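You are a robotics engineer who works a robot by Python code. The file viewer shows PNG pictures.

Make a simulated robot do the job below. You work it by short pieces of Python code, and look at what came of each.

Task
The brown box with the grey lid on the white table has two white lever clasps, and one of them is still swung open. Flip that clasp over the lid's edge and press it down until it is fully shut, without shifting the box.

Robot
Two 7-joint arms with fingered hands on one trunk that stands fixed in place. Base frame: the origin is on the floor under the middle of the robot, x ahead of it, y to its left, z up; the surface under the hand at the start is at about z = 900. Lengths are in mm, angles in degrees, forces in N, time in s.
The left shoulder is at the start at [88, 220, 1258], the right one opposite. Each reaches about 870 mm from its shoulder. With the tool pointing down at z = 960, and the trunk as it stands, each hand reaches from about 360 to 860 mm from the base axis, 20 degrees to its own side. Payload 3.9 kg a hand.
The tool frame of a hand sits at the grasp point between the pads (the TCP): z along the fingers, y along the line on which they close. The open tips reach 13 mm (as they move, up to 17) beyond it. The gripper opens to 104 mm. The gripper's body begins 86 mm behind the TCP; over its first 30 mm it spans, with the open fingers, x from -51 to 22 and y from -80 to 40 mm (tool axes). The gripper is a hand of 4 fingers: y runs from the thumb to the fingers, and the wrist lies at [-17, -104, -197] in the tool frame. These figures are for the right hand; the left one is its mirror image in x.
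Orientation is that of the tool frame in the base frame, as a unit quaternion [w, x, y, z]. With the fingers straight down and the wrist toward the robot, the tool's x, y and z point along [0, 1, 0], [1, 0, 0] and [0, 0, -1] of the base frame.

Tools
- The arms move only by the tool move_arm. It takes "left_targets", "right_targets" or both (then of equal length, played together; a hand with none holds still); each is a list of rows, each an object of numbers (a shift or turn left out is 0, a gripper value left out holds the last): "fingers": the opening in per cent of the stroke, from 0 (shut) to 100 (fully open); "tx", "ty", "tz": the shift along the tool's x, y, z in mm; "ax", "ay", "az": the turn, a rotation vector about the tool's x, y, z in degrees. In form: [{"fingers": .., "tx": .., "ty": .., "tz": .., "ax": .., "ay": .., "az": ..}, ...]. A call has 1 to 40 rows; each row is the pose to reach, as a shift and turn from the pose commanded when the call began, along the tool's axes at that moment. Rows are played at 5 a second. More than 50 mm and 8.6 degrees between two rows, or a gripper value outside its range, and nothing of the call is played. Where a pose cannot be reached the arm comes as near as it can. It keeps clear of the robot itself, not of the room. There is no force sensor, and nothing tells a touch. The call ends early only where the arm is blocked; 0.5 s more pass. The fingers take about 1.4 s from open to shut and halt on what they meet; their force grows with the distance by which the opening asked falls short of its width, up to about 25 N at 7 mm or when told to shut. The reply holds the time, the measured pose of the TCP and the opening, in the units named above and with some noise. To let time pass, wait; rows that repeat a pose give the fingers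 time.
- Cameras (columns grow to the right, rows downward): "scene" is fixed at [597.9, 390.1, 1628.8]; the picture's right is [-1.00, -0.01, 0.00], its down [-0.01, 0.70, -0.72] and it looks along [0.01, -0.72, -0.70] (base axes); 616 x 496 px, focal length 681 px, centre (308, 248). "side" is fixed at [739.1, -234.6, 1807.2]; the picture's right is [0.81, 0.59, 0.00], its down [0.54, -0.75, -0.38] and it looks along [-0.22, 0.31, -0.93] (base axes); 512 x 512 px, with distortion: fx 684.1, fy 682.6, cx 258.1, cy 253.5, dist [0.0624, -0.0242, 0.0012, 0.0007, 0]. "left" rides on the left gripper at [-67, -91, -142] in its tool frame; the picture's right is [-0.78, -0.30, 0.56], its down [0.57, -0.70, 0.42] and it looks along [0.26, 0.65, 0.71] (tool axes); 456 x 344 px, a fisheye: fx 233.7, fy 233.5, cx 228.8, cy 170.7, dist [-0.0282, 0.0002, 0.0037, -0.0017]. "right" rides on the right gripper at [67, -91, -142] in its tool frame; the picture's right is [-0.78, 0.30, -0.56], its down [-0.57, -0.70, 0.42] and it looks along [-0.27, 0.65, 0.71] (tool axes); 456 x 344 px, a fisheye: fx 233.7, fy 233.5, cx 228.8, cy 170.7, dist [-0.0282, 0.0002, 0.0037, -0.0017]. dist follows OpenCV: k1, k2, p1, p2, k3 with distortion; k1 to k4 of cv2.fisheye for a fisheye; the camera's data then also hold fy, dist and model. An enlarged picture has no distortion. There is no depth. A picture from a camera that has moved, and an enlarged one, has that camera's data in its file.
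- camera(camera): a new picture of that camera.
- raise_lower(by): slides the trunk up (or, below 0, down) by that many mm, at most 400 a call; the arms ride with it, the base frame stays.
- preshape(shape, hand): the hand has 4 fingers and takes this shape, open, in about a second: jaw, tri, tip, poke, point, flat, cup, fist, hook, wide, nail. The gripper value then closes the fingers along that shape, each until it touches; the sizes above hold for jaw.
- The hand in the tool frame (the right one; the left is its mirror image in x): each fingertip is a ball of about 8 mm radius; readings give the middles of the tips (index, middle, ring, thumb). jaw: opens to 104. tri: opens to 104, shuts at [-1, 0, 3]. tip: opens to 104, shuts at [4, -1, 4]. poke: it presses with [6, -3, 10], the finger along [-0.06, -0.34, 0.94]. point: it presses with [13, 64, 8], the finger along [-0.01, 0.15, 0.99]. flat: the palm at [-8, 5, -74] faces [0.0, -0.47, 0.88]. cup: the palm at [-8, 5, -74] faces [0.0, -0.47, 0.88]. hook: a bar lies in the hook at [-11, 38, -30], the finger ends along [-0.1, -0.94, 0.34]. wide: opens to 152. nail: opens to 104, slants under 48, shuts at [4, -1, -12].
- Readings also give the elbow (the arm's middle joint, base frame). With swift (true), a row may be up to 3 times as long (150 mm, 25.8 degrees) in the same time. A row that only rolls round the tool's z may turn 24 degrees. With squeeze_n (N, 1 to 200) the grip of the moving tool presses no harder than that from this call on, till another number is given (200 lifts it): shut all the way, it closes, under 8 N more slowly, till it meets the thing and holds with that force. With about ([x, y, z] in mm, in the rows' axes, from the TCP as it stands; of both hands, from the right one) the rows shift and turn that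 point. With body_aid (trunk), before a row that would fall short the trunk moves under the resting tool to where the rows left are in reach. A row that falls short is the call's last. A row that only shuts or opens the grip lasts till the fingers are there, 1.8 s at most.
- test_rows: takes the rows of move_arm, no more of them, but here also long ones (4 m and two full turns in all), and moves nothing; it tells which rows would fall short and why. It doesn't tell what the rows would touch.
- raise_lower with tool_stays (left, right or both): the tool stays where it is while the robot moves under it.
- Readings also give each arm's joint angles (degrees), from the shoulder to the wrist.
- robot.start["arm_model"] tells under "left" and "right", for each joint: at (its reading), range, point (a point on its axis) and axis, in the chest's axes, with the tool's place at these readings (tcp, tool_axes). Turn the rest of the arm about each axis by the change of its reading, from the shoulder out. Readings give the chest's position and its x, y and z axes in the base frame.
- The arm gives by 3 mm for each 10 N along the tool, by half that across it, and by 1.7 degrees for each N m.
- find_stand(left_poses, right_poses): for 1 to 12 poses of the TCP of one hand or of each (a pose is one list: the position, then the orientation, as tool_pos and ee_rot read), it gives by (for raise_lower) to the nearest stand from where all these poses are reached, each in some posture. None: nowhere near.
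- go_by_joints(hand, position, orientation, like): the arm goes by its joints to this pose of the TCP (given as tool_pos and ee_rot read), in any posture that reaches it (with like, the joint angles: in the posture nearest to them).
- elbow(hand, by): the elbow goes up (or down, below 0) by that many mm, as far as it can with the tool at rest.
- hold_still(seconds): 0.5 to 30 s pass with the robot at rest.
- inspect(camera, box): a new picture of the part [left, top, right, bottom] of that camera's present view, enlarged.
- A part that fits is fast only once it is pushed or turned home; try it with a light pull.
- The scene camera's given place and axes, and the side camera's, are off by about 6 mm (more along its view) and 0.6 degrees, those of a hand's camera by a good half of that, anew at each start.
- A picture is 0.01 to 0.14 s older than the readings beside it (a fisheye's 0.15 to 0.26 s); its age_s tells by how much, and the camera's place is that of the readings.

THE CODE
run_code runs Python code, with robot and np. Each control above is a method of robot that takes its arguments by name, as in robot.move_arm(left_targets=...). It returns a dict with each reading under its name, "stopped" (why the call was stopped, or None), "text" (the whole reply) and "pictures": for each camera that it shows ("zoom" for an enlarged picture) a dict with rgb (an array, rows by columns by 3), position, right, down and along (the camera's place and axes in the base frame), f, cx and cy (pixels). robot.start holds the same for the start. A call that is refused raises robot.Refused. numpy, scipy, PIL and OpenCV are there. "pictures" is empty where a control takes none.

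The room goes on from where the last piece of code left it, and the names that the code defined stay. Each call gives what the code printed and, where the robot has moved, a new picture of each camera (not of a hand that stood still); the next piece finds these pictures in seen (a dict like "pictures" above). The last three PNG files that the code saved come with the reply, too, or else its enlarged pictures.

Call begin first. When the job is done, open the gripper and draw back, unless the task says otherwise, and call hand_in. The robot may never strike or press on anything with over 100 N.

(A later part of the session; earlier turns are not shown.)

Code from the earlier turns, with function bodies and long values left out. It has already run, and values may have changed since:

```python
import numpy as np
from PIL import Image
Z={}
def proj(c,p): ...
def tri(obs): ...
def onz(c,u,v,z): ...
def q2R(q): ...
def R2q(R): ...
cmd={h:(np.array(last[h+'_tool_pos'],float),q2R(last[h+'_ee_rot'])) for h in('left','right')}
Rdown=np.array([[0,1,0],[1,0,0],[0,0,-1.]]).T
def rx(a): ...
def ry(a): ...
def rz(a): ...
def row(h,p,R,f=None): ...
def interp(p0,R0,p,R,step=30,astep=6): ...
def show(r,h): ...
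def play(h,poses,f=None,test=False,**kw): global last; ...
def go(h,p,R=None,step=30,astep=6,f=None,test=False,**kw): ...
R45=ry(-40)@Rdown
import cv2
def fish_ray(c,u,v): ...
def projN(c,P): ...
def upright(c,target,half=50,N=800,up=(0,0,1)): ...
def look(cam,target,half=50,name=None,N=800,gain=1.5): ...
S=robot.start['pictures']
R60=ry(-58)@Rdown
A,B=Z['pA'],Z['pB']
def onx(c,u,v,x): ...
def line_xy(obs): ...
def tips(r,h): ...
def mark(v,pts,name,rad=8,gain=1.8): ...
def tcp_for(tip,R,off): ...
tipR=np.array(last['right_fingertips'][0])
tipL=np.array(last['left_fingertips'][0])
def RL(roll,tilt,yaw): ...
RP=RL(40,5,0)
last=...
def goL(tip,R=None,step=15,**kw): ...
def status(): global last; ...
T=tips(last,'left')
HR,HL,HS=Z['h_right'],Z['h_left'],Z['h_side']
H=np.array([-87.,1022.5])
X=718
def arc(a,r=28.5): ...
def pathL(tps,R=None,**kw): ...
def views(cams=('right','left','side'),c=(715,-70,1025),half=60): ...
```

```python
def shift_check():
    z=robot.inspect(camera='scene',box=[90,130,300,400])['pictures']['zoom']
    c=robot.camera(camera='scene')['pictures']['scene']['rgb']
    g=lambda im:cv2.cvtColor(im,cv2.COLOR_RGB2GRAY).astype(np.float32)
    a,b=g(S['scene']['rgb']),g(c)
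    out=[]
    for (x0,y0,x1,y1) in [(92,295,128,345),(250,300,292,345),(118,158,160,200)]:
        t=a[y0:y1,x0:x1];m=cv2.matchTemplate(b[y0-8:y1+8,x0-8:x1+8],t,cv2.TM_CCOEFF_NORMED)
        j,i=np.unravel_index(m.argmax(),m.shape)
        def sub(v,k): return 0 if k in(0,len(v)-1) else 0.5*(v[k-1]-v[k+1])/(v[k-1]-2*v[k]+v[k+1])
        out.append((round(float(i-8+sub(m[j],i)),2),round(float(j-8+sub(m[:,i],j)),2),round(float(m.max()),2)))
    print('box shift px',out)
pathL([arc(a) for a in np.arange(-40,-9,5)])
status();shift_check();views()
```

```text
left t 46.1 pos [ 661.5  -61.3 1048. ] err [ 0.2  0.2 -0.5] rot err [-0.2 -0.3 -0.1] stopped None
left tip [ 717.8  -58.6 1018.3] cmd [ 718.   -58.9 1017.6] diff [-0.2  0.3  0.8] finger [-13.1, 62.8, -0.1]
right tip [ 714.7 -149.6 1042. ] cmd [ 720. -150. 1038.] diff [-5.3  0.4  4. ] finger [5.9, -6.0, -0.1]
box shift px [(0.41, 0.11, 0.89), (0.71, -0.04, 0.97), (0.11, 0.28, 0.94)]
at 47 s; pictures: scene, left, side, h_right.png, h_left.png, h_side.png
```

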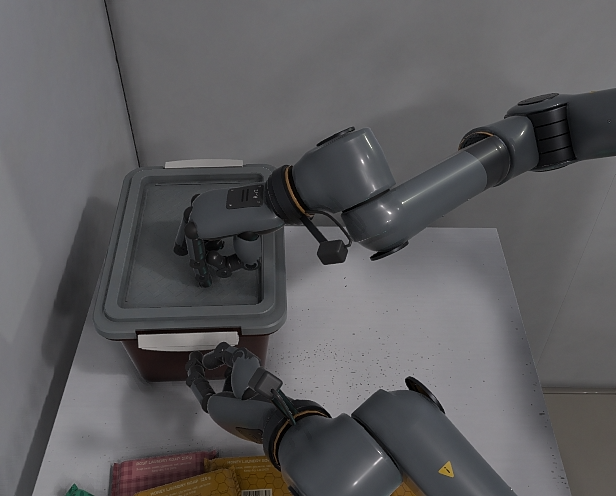

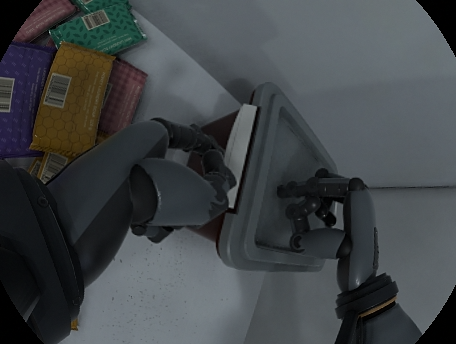

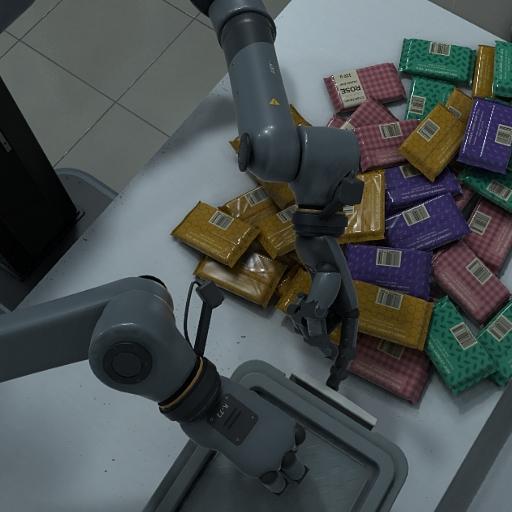

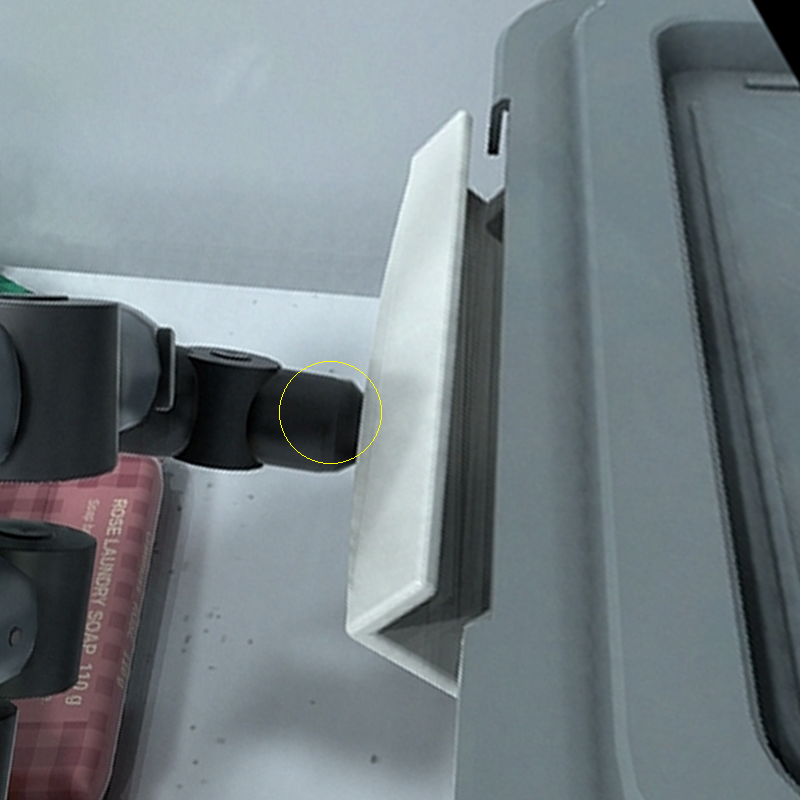

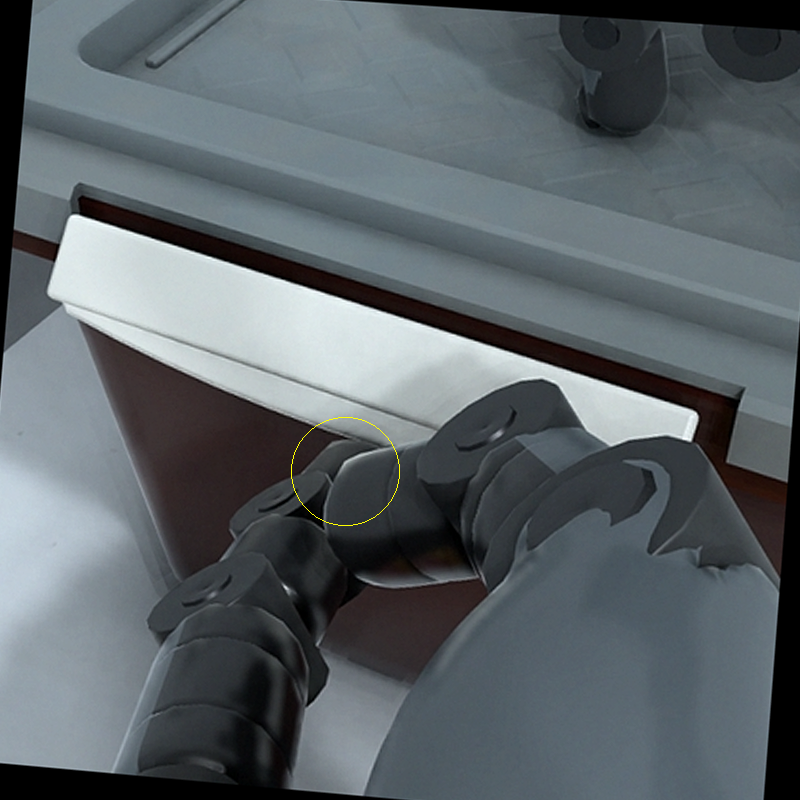

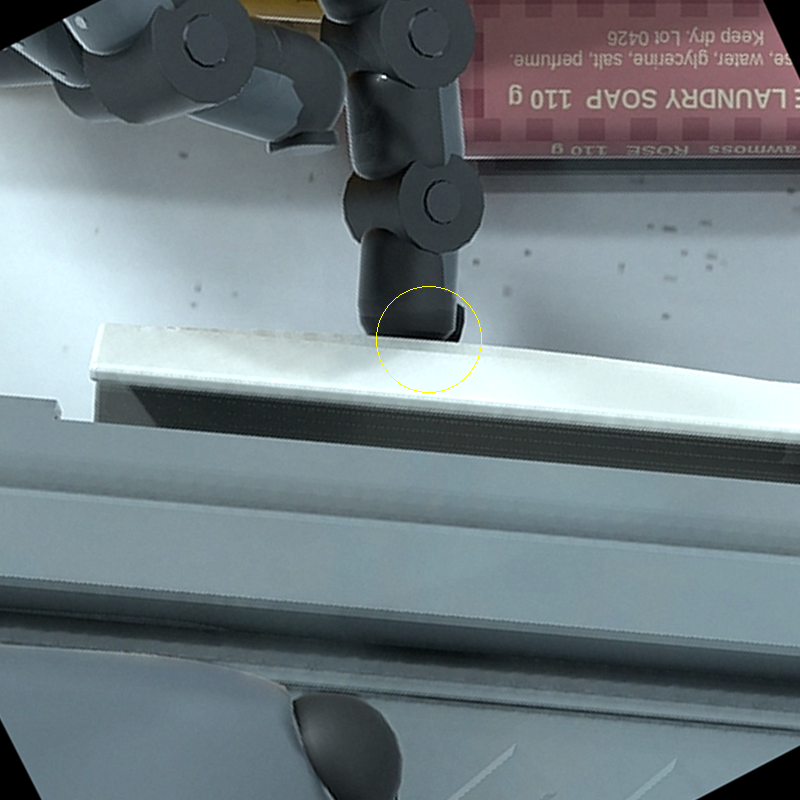

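```python
for i in range(6):
    last=robot.hold_still(seconds=0.5)
    print(last['time_s'],last['right_tool_pos'],last['right_fingertips'],last['right_opening'])
shift_check()
v=look('scene',[712,-150,1060],60,'h_scene',gain=2)
```

```text
47.1 [720.8, -155.5, 1044.0] [[5.0, -5.4, 0.3], [-10.5, -4.2, -45.7], [-30.4, -6.3, -54.3], [6.8, -2.4, -41.2]] 0.0
47.6 [720.6, -155.5, 1044.1] [[5.0, -5.4, 0.3], [-10.5, -4.2, -45.7], [-30.4, -6.3, -54.3], [6.8, -2.4, -41.2]] 0.0
48.1 [720.7, -155.5, 1044.0] [[6.4, -6.9, -0.2], [-10.5, -4.2, -45.7], [-30.4, -6.3, -54.3], [6.8, -2.4, -41.2]] 0.0
48.6 [720.3, -155.6, 1043.8] [[6.4, -6.9, -0.2], [-10.5, -4.2, -45.7], [-30.4, -6.3, -54.3], [6.8, -2.4, -41.2]] 0.0
49.1 [720.1, -155.6, 1043.9] [[6.4, -6.9, -0.2], [-10.5, -4.2, -45.7], [-30.4, -6.3, -54.3], [6.8, -2.4, -41.2]] 0.0
49.6 [720.2, -155.6, 1043.7] [[5.4, -7.9, -1.4], [-10.5, -4.2, -45.7], [-30.4, -6.3, -54.3], [6.9, -4.2, -39.7]] 0.0
box shift px [(0.72, 0.2, 0.9), (0.86, -0.0, 0.97), (0.17, 0.35, 0.93)]
at 50 s; pictures: scene, side, h_scene.png
```

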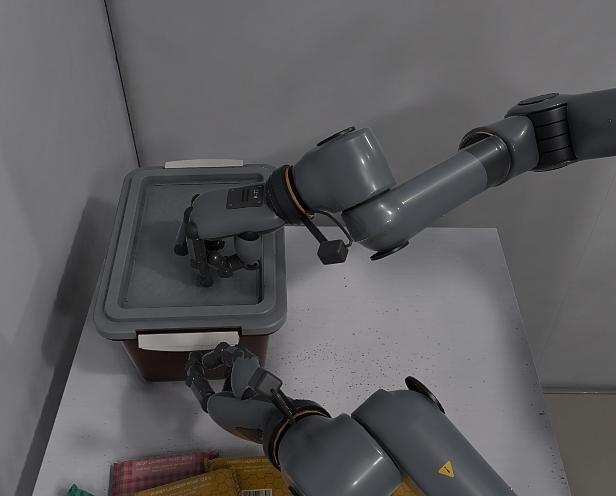

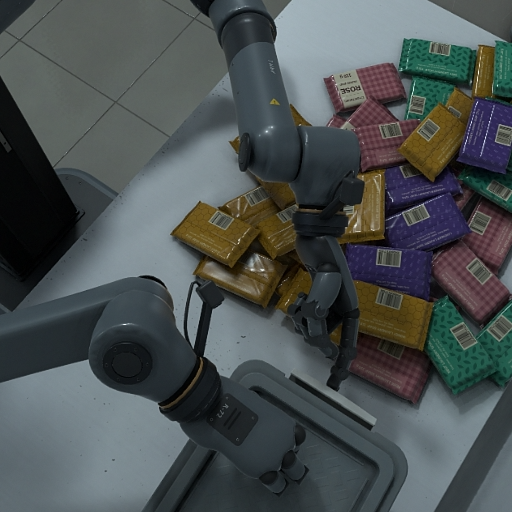

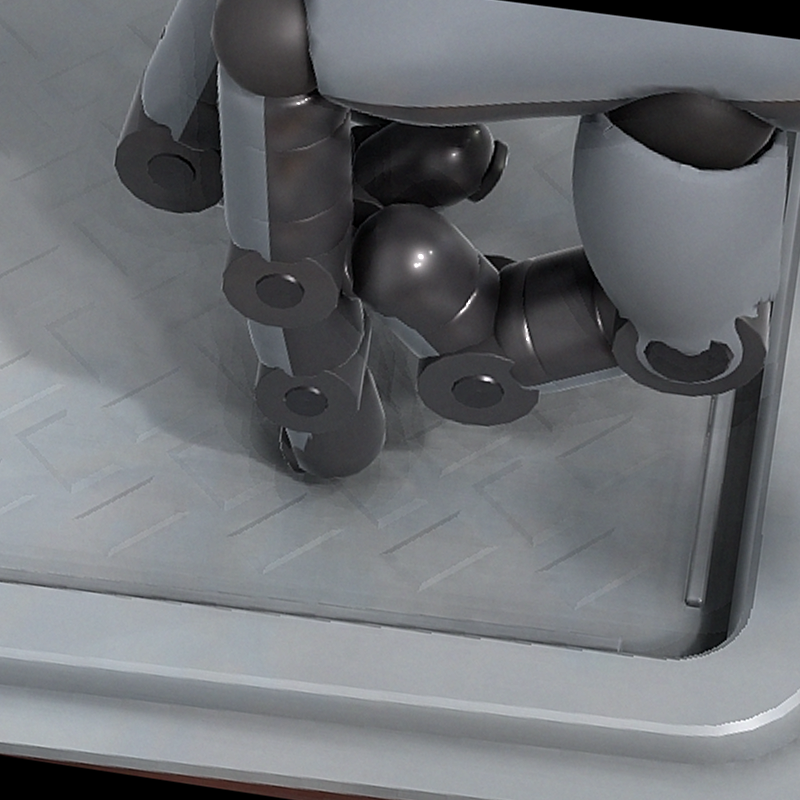

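```python
p=cmd['right'][0]
r=go('right',p+[0,0,8],step=4)
r=go('right',[715,-160,1085],Rdown,step=12,astep=5)
r=robot.preshape(shape='fist',hand='right');last=robot.hold_still(seconds=1.0)
print(last['right_fingertips'],last['right_tool_pos'])
shift_check()
T=tips(last,'right')
for cam in ['left','scene']:
    v=look(cam,[715,-165,1100],75);mark(v,T,'h_'+cam,gain=2);Z['f_'+cam]=v
```

```text
right t 50.5 pos [ 720.3 -156.4 1049.9] err [0.7 0.1 0.4] rot err [-0.2  0.  -0. ] stopped None
right t 51.8 pos [ 716.5 -159.7 1084.4] err [ 1.5  0.3 -0.6] rot err [0.  0.3 0.1] stopped None
[[8.3, -4.9, -53.2], [-11.2, -6.8, -56.2], [-30.2, -10.3, -61.9], [20.6, 16.1, -18.6]] [716.5, -159.8, 1084.3]
box shift px [(0.74, 0.16, 0.91), (0.78, -0.09, 0.98), (0.06, 0.22, 0.9)]
at 54 s; pictures: scene, right, side, h_left.png, h_scene.png
```

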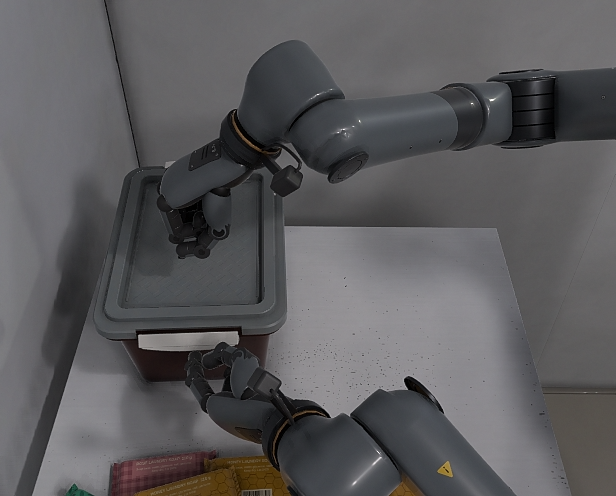

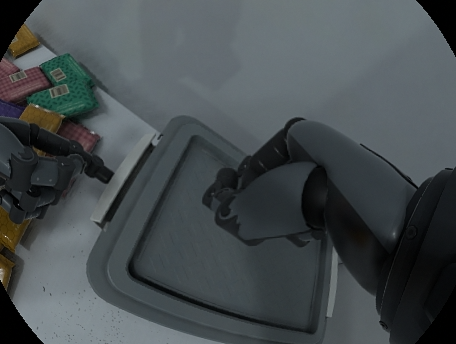

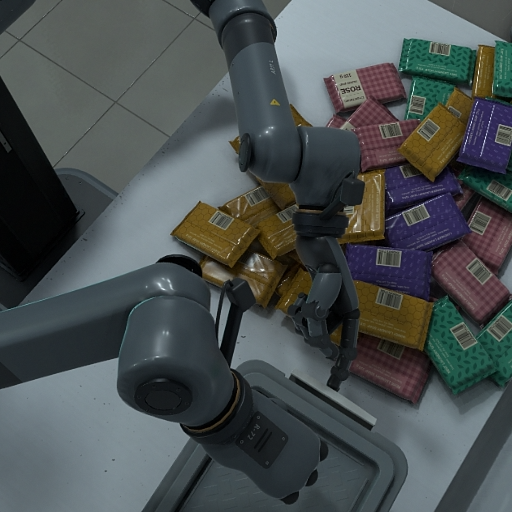

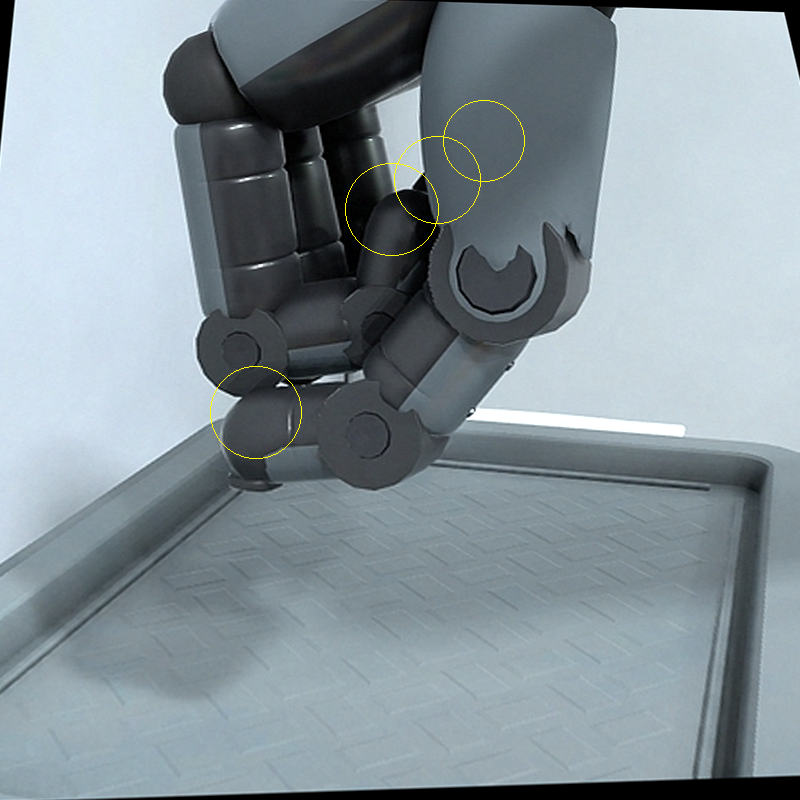

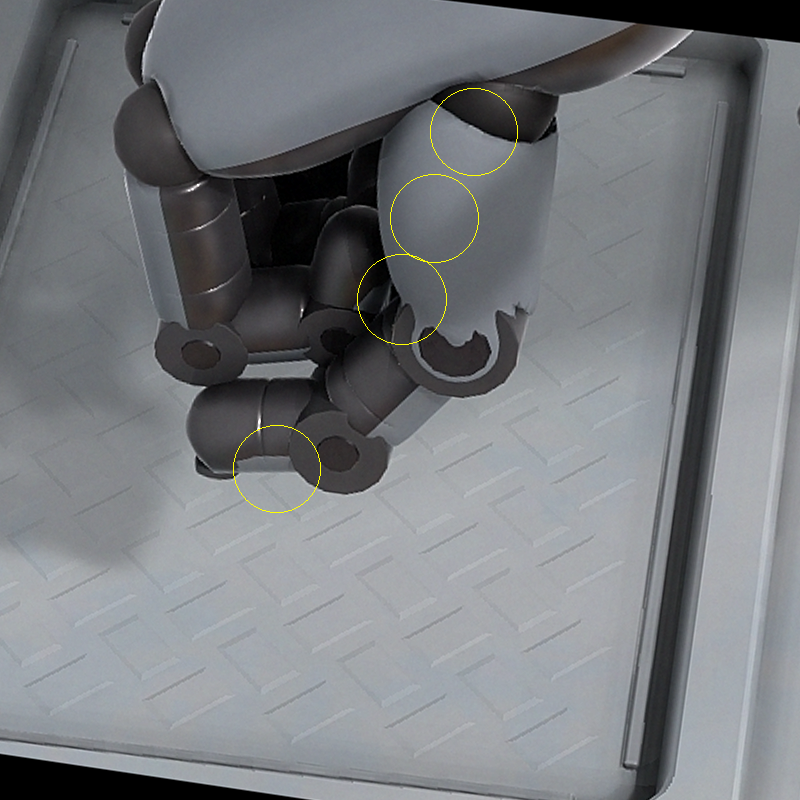

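```python
r=go('right',[713,-165,1036],Rdown,step=12)
for z in np.arange(1030,1004,-2.):
    r=robot.move_arm(right_targets=[row('right',[713,-165,z],Rdown)]);cmd['right']=(np.array([713,-165,z]),Rdown)
    last=robot.hold_still(seconds=0.5)
    d=last['right_tool_pos'][2]-z
    print(z,last['right_tool_pos'],round(d,1),last['right_fingertips'][0],last['right_fingertips'][3])
    if d>4.5: break
shift_check()
for i in range(3):
    last=robot.hold_still(seconds=1)
    print(last['time_s'],last['right_tool_pos'],last['right_fingertips'])
shift_check()
v=look('left',[715,-150,1060],60,'h_left',gain=2)
```

```text
right t 55.9 pos [ 712.4 -165.9 1035.7] err [-0.6 -0.9 -0.3] rot err [0.  0.2 0. ] stopped None
1030.0 [714.3, -165.0, 1028.4] -1.6 [7.6, -5.1, -54.1] [20.6, 15.7, -17.9]
1028.0 [713.8, -165.2, 1028.1] 0.1 [7.6, -5.1, -54.1] [20.6, 15.7, -17.9]
1026.0 [712.3, -164.8, 1026.2] 0.2 [7.6, -5.1, -54.1] [20.6, 15.7, -17.9]
1024.0 [713.0, -164.7, 1024.3] 0.3 [7.6, -5.1, -54.1] [21.6, 16.5, -17.8]
1022.0 [712.9, -164.4, 1025.0] 3.0 [7.6, -5.1, -54.1] [19.8, 16.3, -19.0]
1020.0 [712.2, -164.1, 1022.8] 2.8 [7.6, -5.1, -54.1] [19.7, 18.4, -19.7]
1018.0 [712.2, -164.1, 1023.0] 5.0 [7.4, -4.2, -54.6] [19.6, 16.9, -18.8]
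box shift px [(0.48, 0.04, 0.91), (0.54, -0.15, 0.97), (0.13, 0.26, 0.94)]
64.2 [712.3, -164.1, 1022.9] [[7.4, -4.2, -54.6], [-11.2, -6.8, -56.2], [-30.2, -10.3, -61.9], [19.6, 16.9, -18.8]]
65.2 [712.4, -164.1, 1023.0] [[7.4, -4.2, -54.6], [-11.2, -6.8, -56.2], [-30.2, -10.3, -61.9], [19.6, 16.9, -18.8]]
66.2 [712.5, -164.1, 1023.0] [[7.4, -4.2, -54.6], [-11.2, -6.8, -56.2], [-30.2, -10.3, -61.9], [19.6, 16.9, -18.6]]
box shift px [(0.59, 0.11, 0.91), (0.59, -0.15, 0.97), (0.14, 0.29, 0.93)]
at 66 s; pictures: scene, right, side, h_left.png
```

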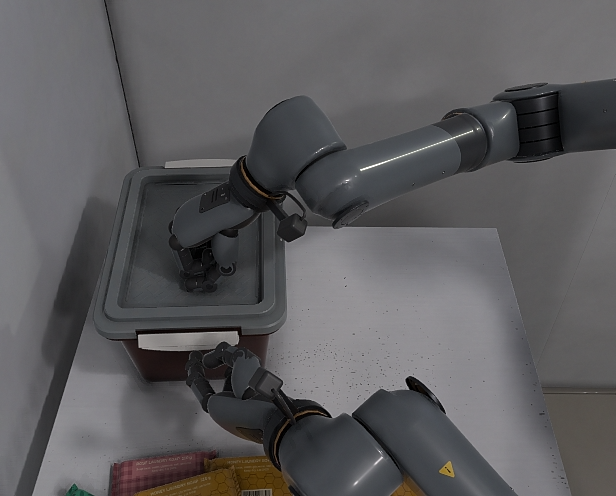

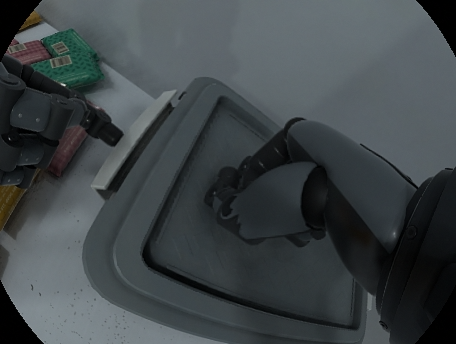

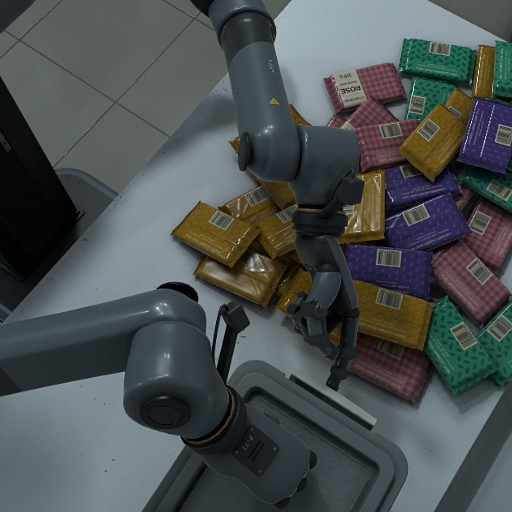

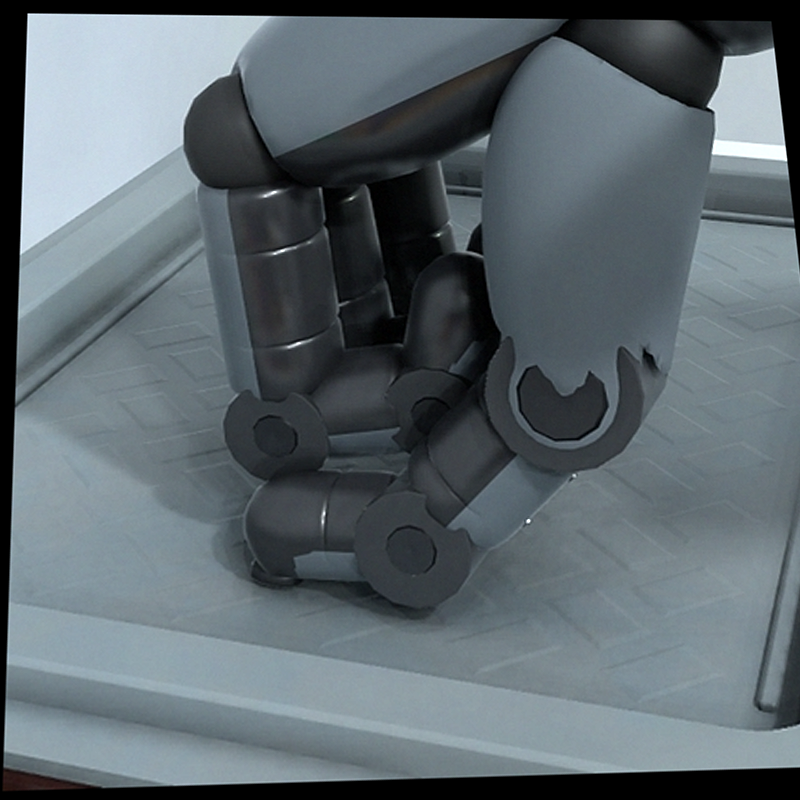

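```python
tipR=np.zeros(3)
def status():
    global last
    last=robot.hold_still(seconds=0.5)
    t=tips(last,'left')[0];c=cmd['left'][0]+cmd['left'][1]@tipL
    print('left tip',t.round(1),'cmd',c.round(1),'diff',(t-c).round(1),'finger',last['left_fingertips'][0],'tcp diff',(np.array(last['left_tool_pos'])-cmd['left'][0]).round(1))
    print('right diff',(np.array(last['right_tool_pos'])-cmd['right'][0]).round(1),last['right_fingertips'][3])
go('right',[713,-165,1016],Rdown)
pathL([arc(a,28) for a in np.arange(-5,16,5)])
status();shift_check();views()
```

```text
right t 66.6 pos [ 712.5 -164.1 1023.1] err [-0.5  0.9  7.1] rot err [ 0.3 -0.5 -0.1] stopped None
left t 68.7 pos [ 660.1  -62.5 1060.1] err [-1.2  0.1 -0.6] rot err [-0.2 -0.4 -0.1] stopped None
left tip [ 716.8  -60.  1030.4] cmd [ 718.   -60.  1029.7] diff [-1.2 -0.   0.6] finger [-13.1, 62.8, -0.1] tcp diff [-1.2  0.1 -0.5]
right diff [-0.4  1.4  7.1] [19.6, 16.9, -18.6]
box shift px [(0.57, 0.12, 0.91), (0.66, -0.11, 0.97), (0.14, 0.3, 0.93)]
at 69 s; pictures: scene, left, side, h_right.png, h_left.png, h_side.png
```

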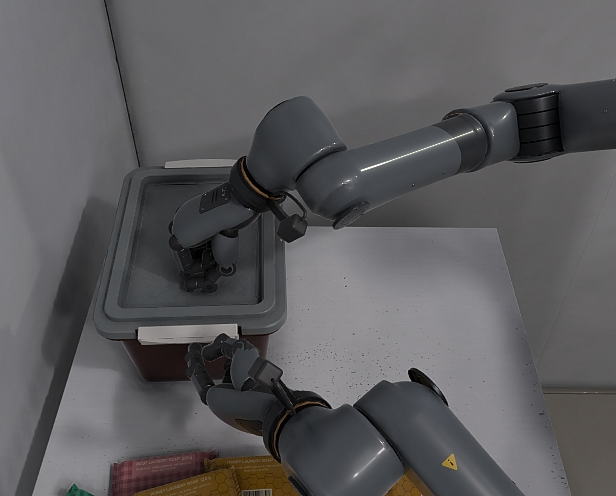

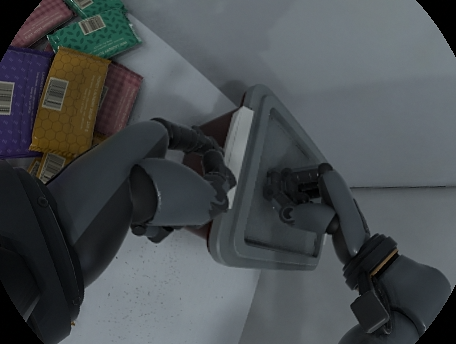

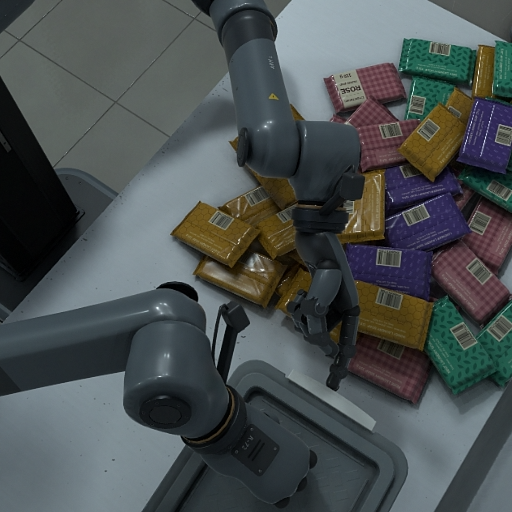

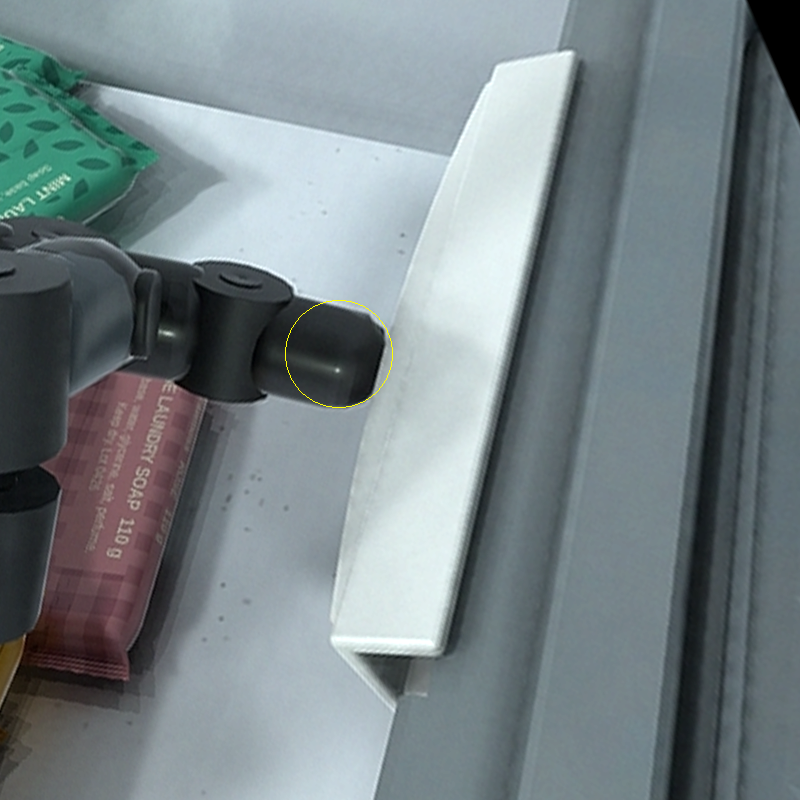

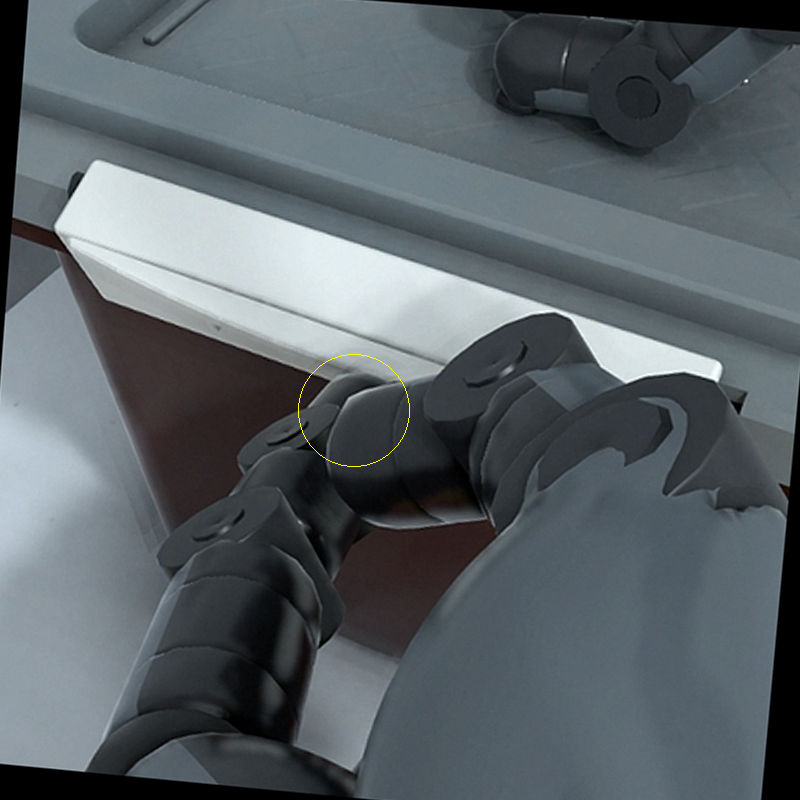

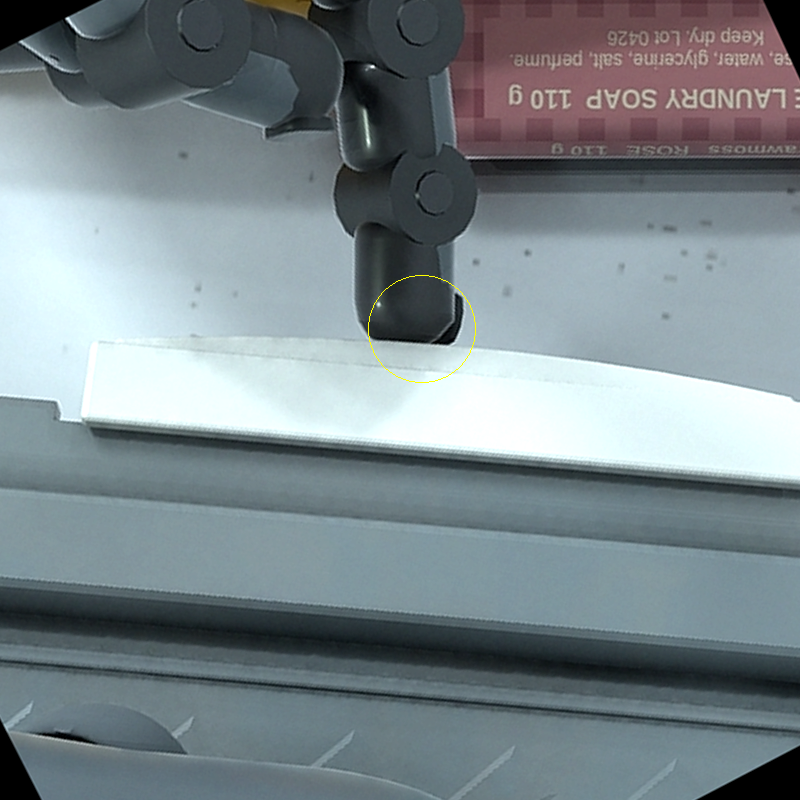

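```python
for a in (20,25,30):
    pathL([arc(a,27.5)]);status()
shift_check();views()
```

```text
left t 69.7 pos [ 662.4  -63.8 1062.9] err [ 1.1 -0.   0.1] rot err [-0.2 -0.3  0.2] stopped None
left tip [ 719.5  -60.4 1033. ] cmd [ 718.   -61.2 1031.9] diff [1.5 0.8 1.1] finger [-13.1, 63.3, -1.2] tcp diff [ 1.1 -0.3  0.2]
right diff [-0.5  1.3  7.1] [19.6, 16.9, -18.6]
left t 70.9 pos [ 660.   -62.9 1066.1] err [-1.3  1.8  1.1] rot err [-0.1 -0.5 -0.2] stopped None
left tip [ 717.1  -59.7 1035.6] cmd [ 718.   -62.1 1034.1] diff [-0.9  2.3  1.5] finger [-12.7, 63.5, -0.6] tcp diff [-1.2  1.8  1.1]
right diff [-0.5  0.9  6.9] [20.4, 17.1, -19.7]
left t 72.0 pos [ 661.9  -64.3 1066.6] err [ 0.6  1.5 -0.6] rot err [-0.2 -0.3 -0.2] stopped None
left tip [ 717.9  -61.2 1037.6] cmd [ 718.   -63.2 1036.2] diff [-0.1  1.9  1.3] finger [-13.2, 61.8, -0.8] tcp diff [ 0.6  1.4 -0.6]
right diff [-0.5  1.   6.8] [20.4, 17.1, -19.7]
box shift px [(0.54, 0.15, 0.91), (0.68, -0.14, 0.96), (0.14, 0.29, 0.93)]
at 73 s; pictures: scene, left, side, h_right.png, h_left.png, h_side.png
```

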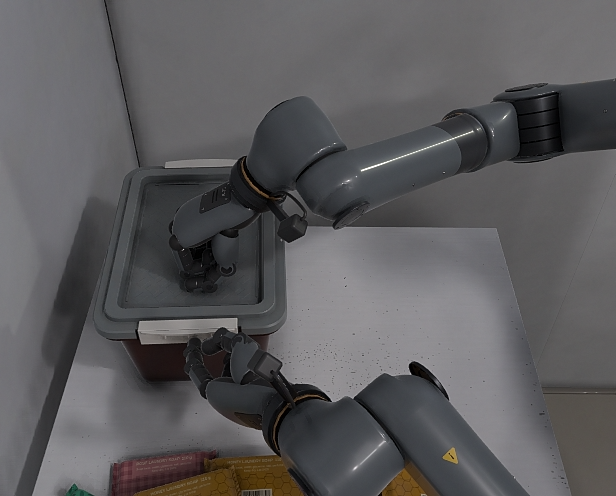

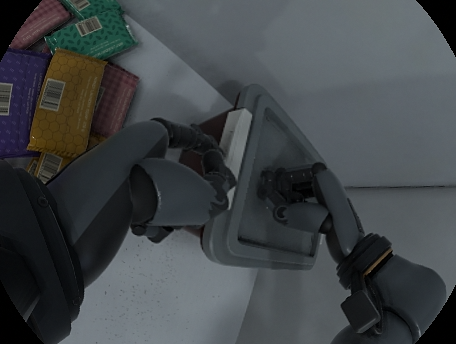

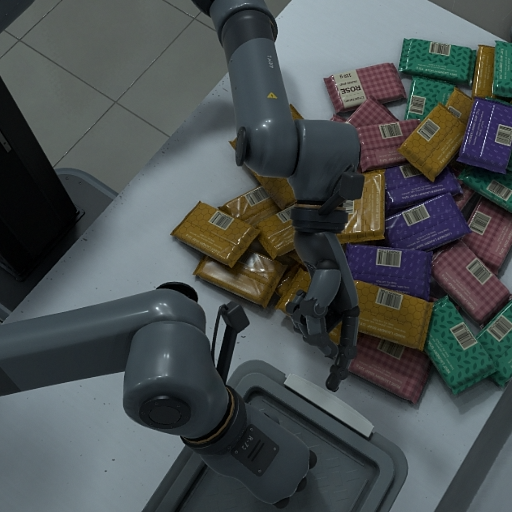

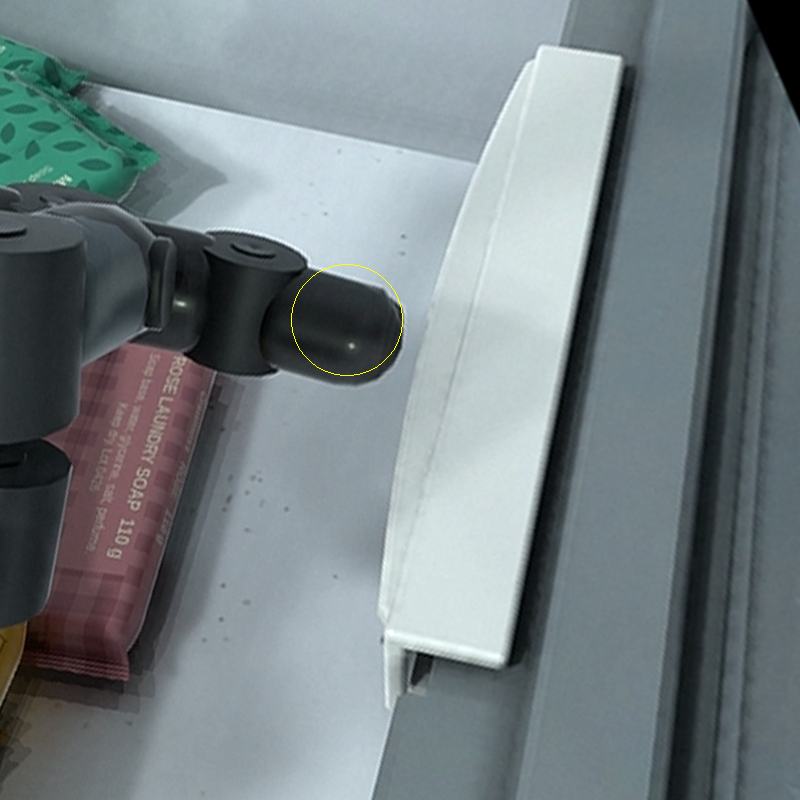

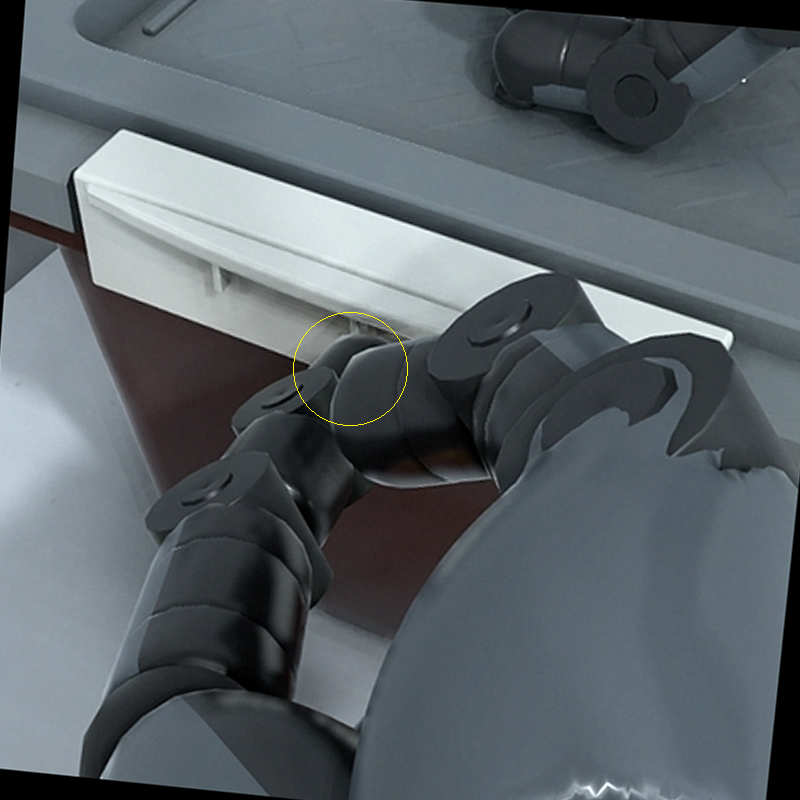

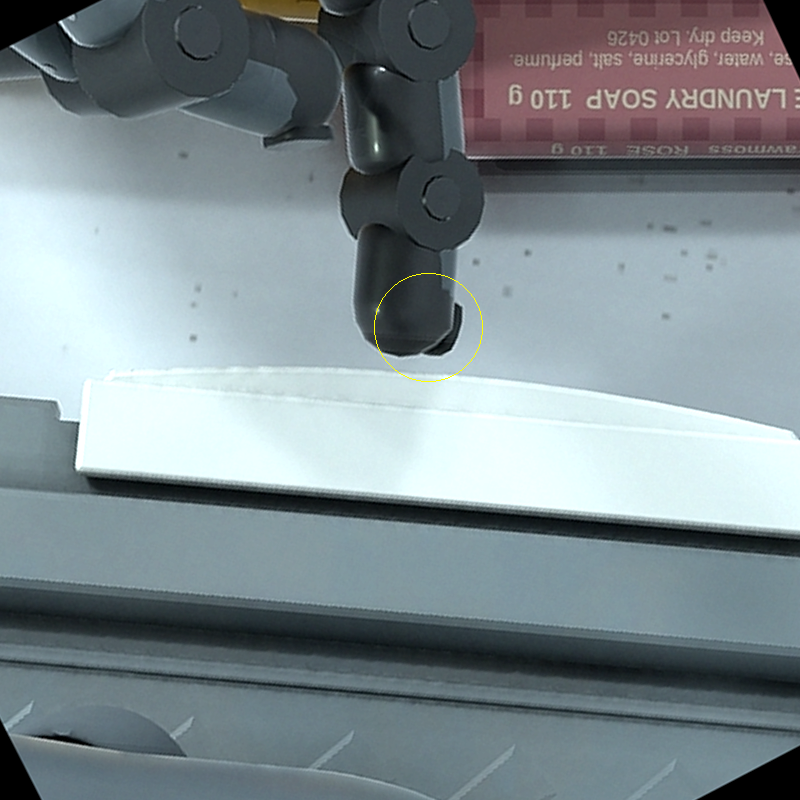

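```python
Z['snap_side']=Z['h_side'];Z['snap_right']=Z['h_right']
pathL([[X,-63,1039.5]])
for y in (-65,-67,-69):
    pathL([[X,y,1039.5]]);status()
shift_check();views(('right','side'))
```

```text
left t 73.1 pos [ 661.1  -64.9 1069.5] err [-0.2  0.7 -0.9] rot err [-0.2 -0.3 -0.2] stopped None
left t 73.5 pos [ 662.   -66.3 1069.5] err [ 0.7  1.3 -0.9] rot err [-0.2 -0.3 -0.2] stopped None
left tip [ 717.9  -63.  1040.5] cmd [ 718.   -65.  1039.5] diff [-0.1  2.   1. ] finger [-13.2, 61.8, -0.8] tcp diff [ 0.6  1.4 -0.9]
right diff [-0.6  1.1  6.8] [20.4, 17.1, -19.7]
left t 74.6 pos [ 661.5  -68.  1069.7] err [ 0.2  1.6 -0.7] rot err [-0.2 -0.3 -0.2] stopped None
left tip [ 717.6  -64.4 1040.6] cmd [ 718.   -67.  1039.5] diff [-0.4  2.6  1.1] finger [-13.2, 61.8, -0.8] tcp diff [ 0.2  1.9 -0.9]
right diff [-0.5  1.2  6.9] [19.6, 17.5, -20.1]
left t 75.8 pos [ 662.4  -68.9 1069.5] err [ 1.1  2.7 -0.9] rot err [-0.1 -0.1  0.2] stopped None
left tip [ 719.3  -65.4 1039.7] cmd [ 718.   -69.  1039.5] diff [1.3 3.6 0.2] finger [-13.6, 63.2, -1.2] tcp diff [ 0.9  2.3 -0.6]
right diff [-0.5  1.2  6.9] [19.6, 17.5, -20.1]
box shift px [(0.57, 0.11, 0.92), (0.68, -0.21, 0.94), (0.14, 0.29, 0.93)]
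at 76 s; pictures: scene, left, side, h_right.png, h_side.png
```

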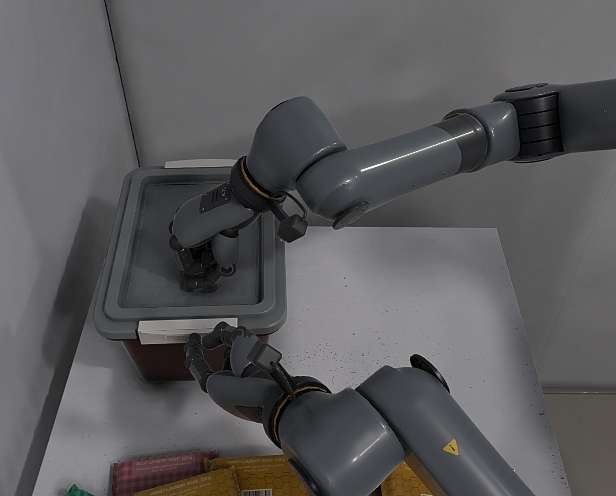

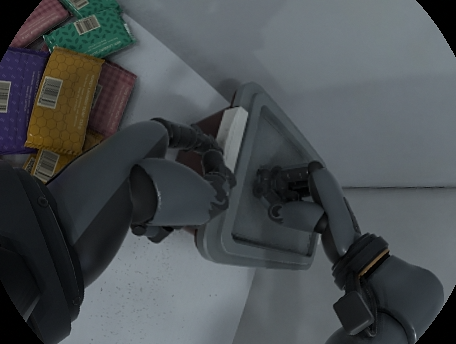

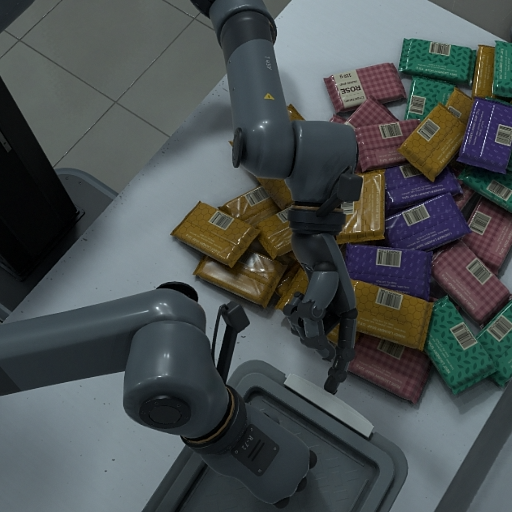

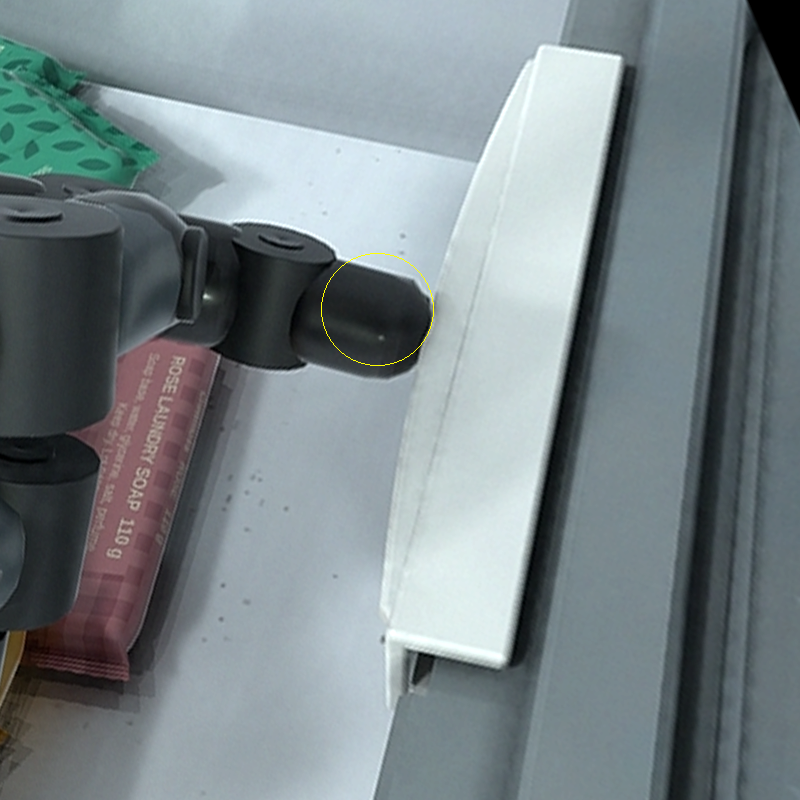

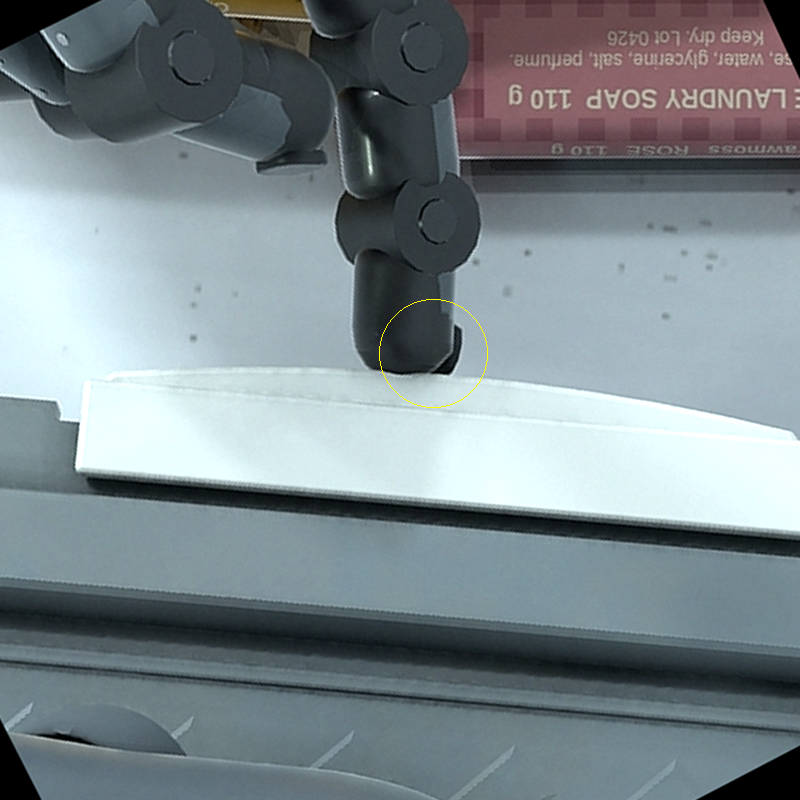

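```python
goL([X,-55,1039.5],step=5);goL([X,0,1090],step=20)
go('right',[713,-165,1030],Rdown,step=4);go('right',[700,-180,1120],Rdown,step=20)
go('right',[560,-300,1170],Rdown,step=30)
go('left',[600,40,1110],R45,step=25)
go('left',[640,10,1050],R60,step=20)
last=robot.hold_still(seconds=1)
v=look('left',[680,-85,1035],45,'pC')
Image.fromarray(np.clip(np.hstack([v['rgb'],Z['qB']['rgb'][:,::-1]])*1.5,0,255).astype(np.uint8)).save('cmp.png')
shift_check()
```

```text
left t 77.3 pos [ 661.5  -57.3 1071.4] err [0.2 0.3 1. ] rot err [-0.3  0.  -0. ] stopped None
left t 78.5 pos [ 661.4   -2.9 1122.5] err [ 0.1 -0.3  1.6] rot err [-0.2 -0.   0. ] stopped None
right t 79.8 pos [ 714.1 -166.1 1029.6] err [ 1.1 -1.1 -0.4] rot err [ 0.   0.3 -0.2] stopped None
right t 81.2 pos [ 700.5 -178.1 1119.6] err [ 0.5  1.9 -0.4] rot err [ 0.   0.3 -0.2] stopped None
right t 83.1 pos [ 561.6 -297.8 1170.7] err [1.6 2.2 0.7] rot err [ 0.   0.3 -0.1] stopped None
left t 88.1 pos [ 599.5   39.2 1108.5] err [-0.5 -0.8 -1.5] rot err [-0.2  0.1 -0.1] stopped None
left t 89.5 pos [ 640.1   11.1 1047.8] err [ 0.1  1.1 -2.2] rot err [-0.2 -0.4 -0.1] stopped None
box shift px [(0.64, 0.12, 0.91), (6.93, -8.0, 0.74), (0.03, 0.2, 0.85)]
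at 90 s; pictures: scene, right, left, side, pC.png, cmp.png
```

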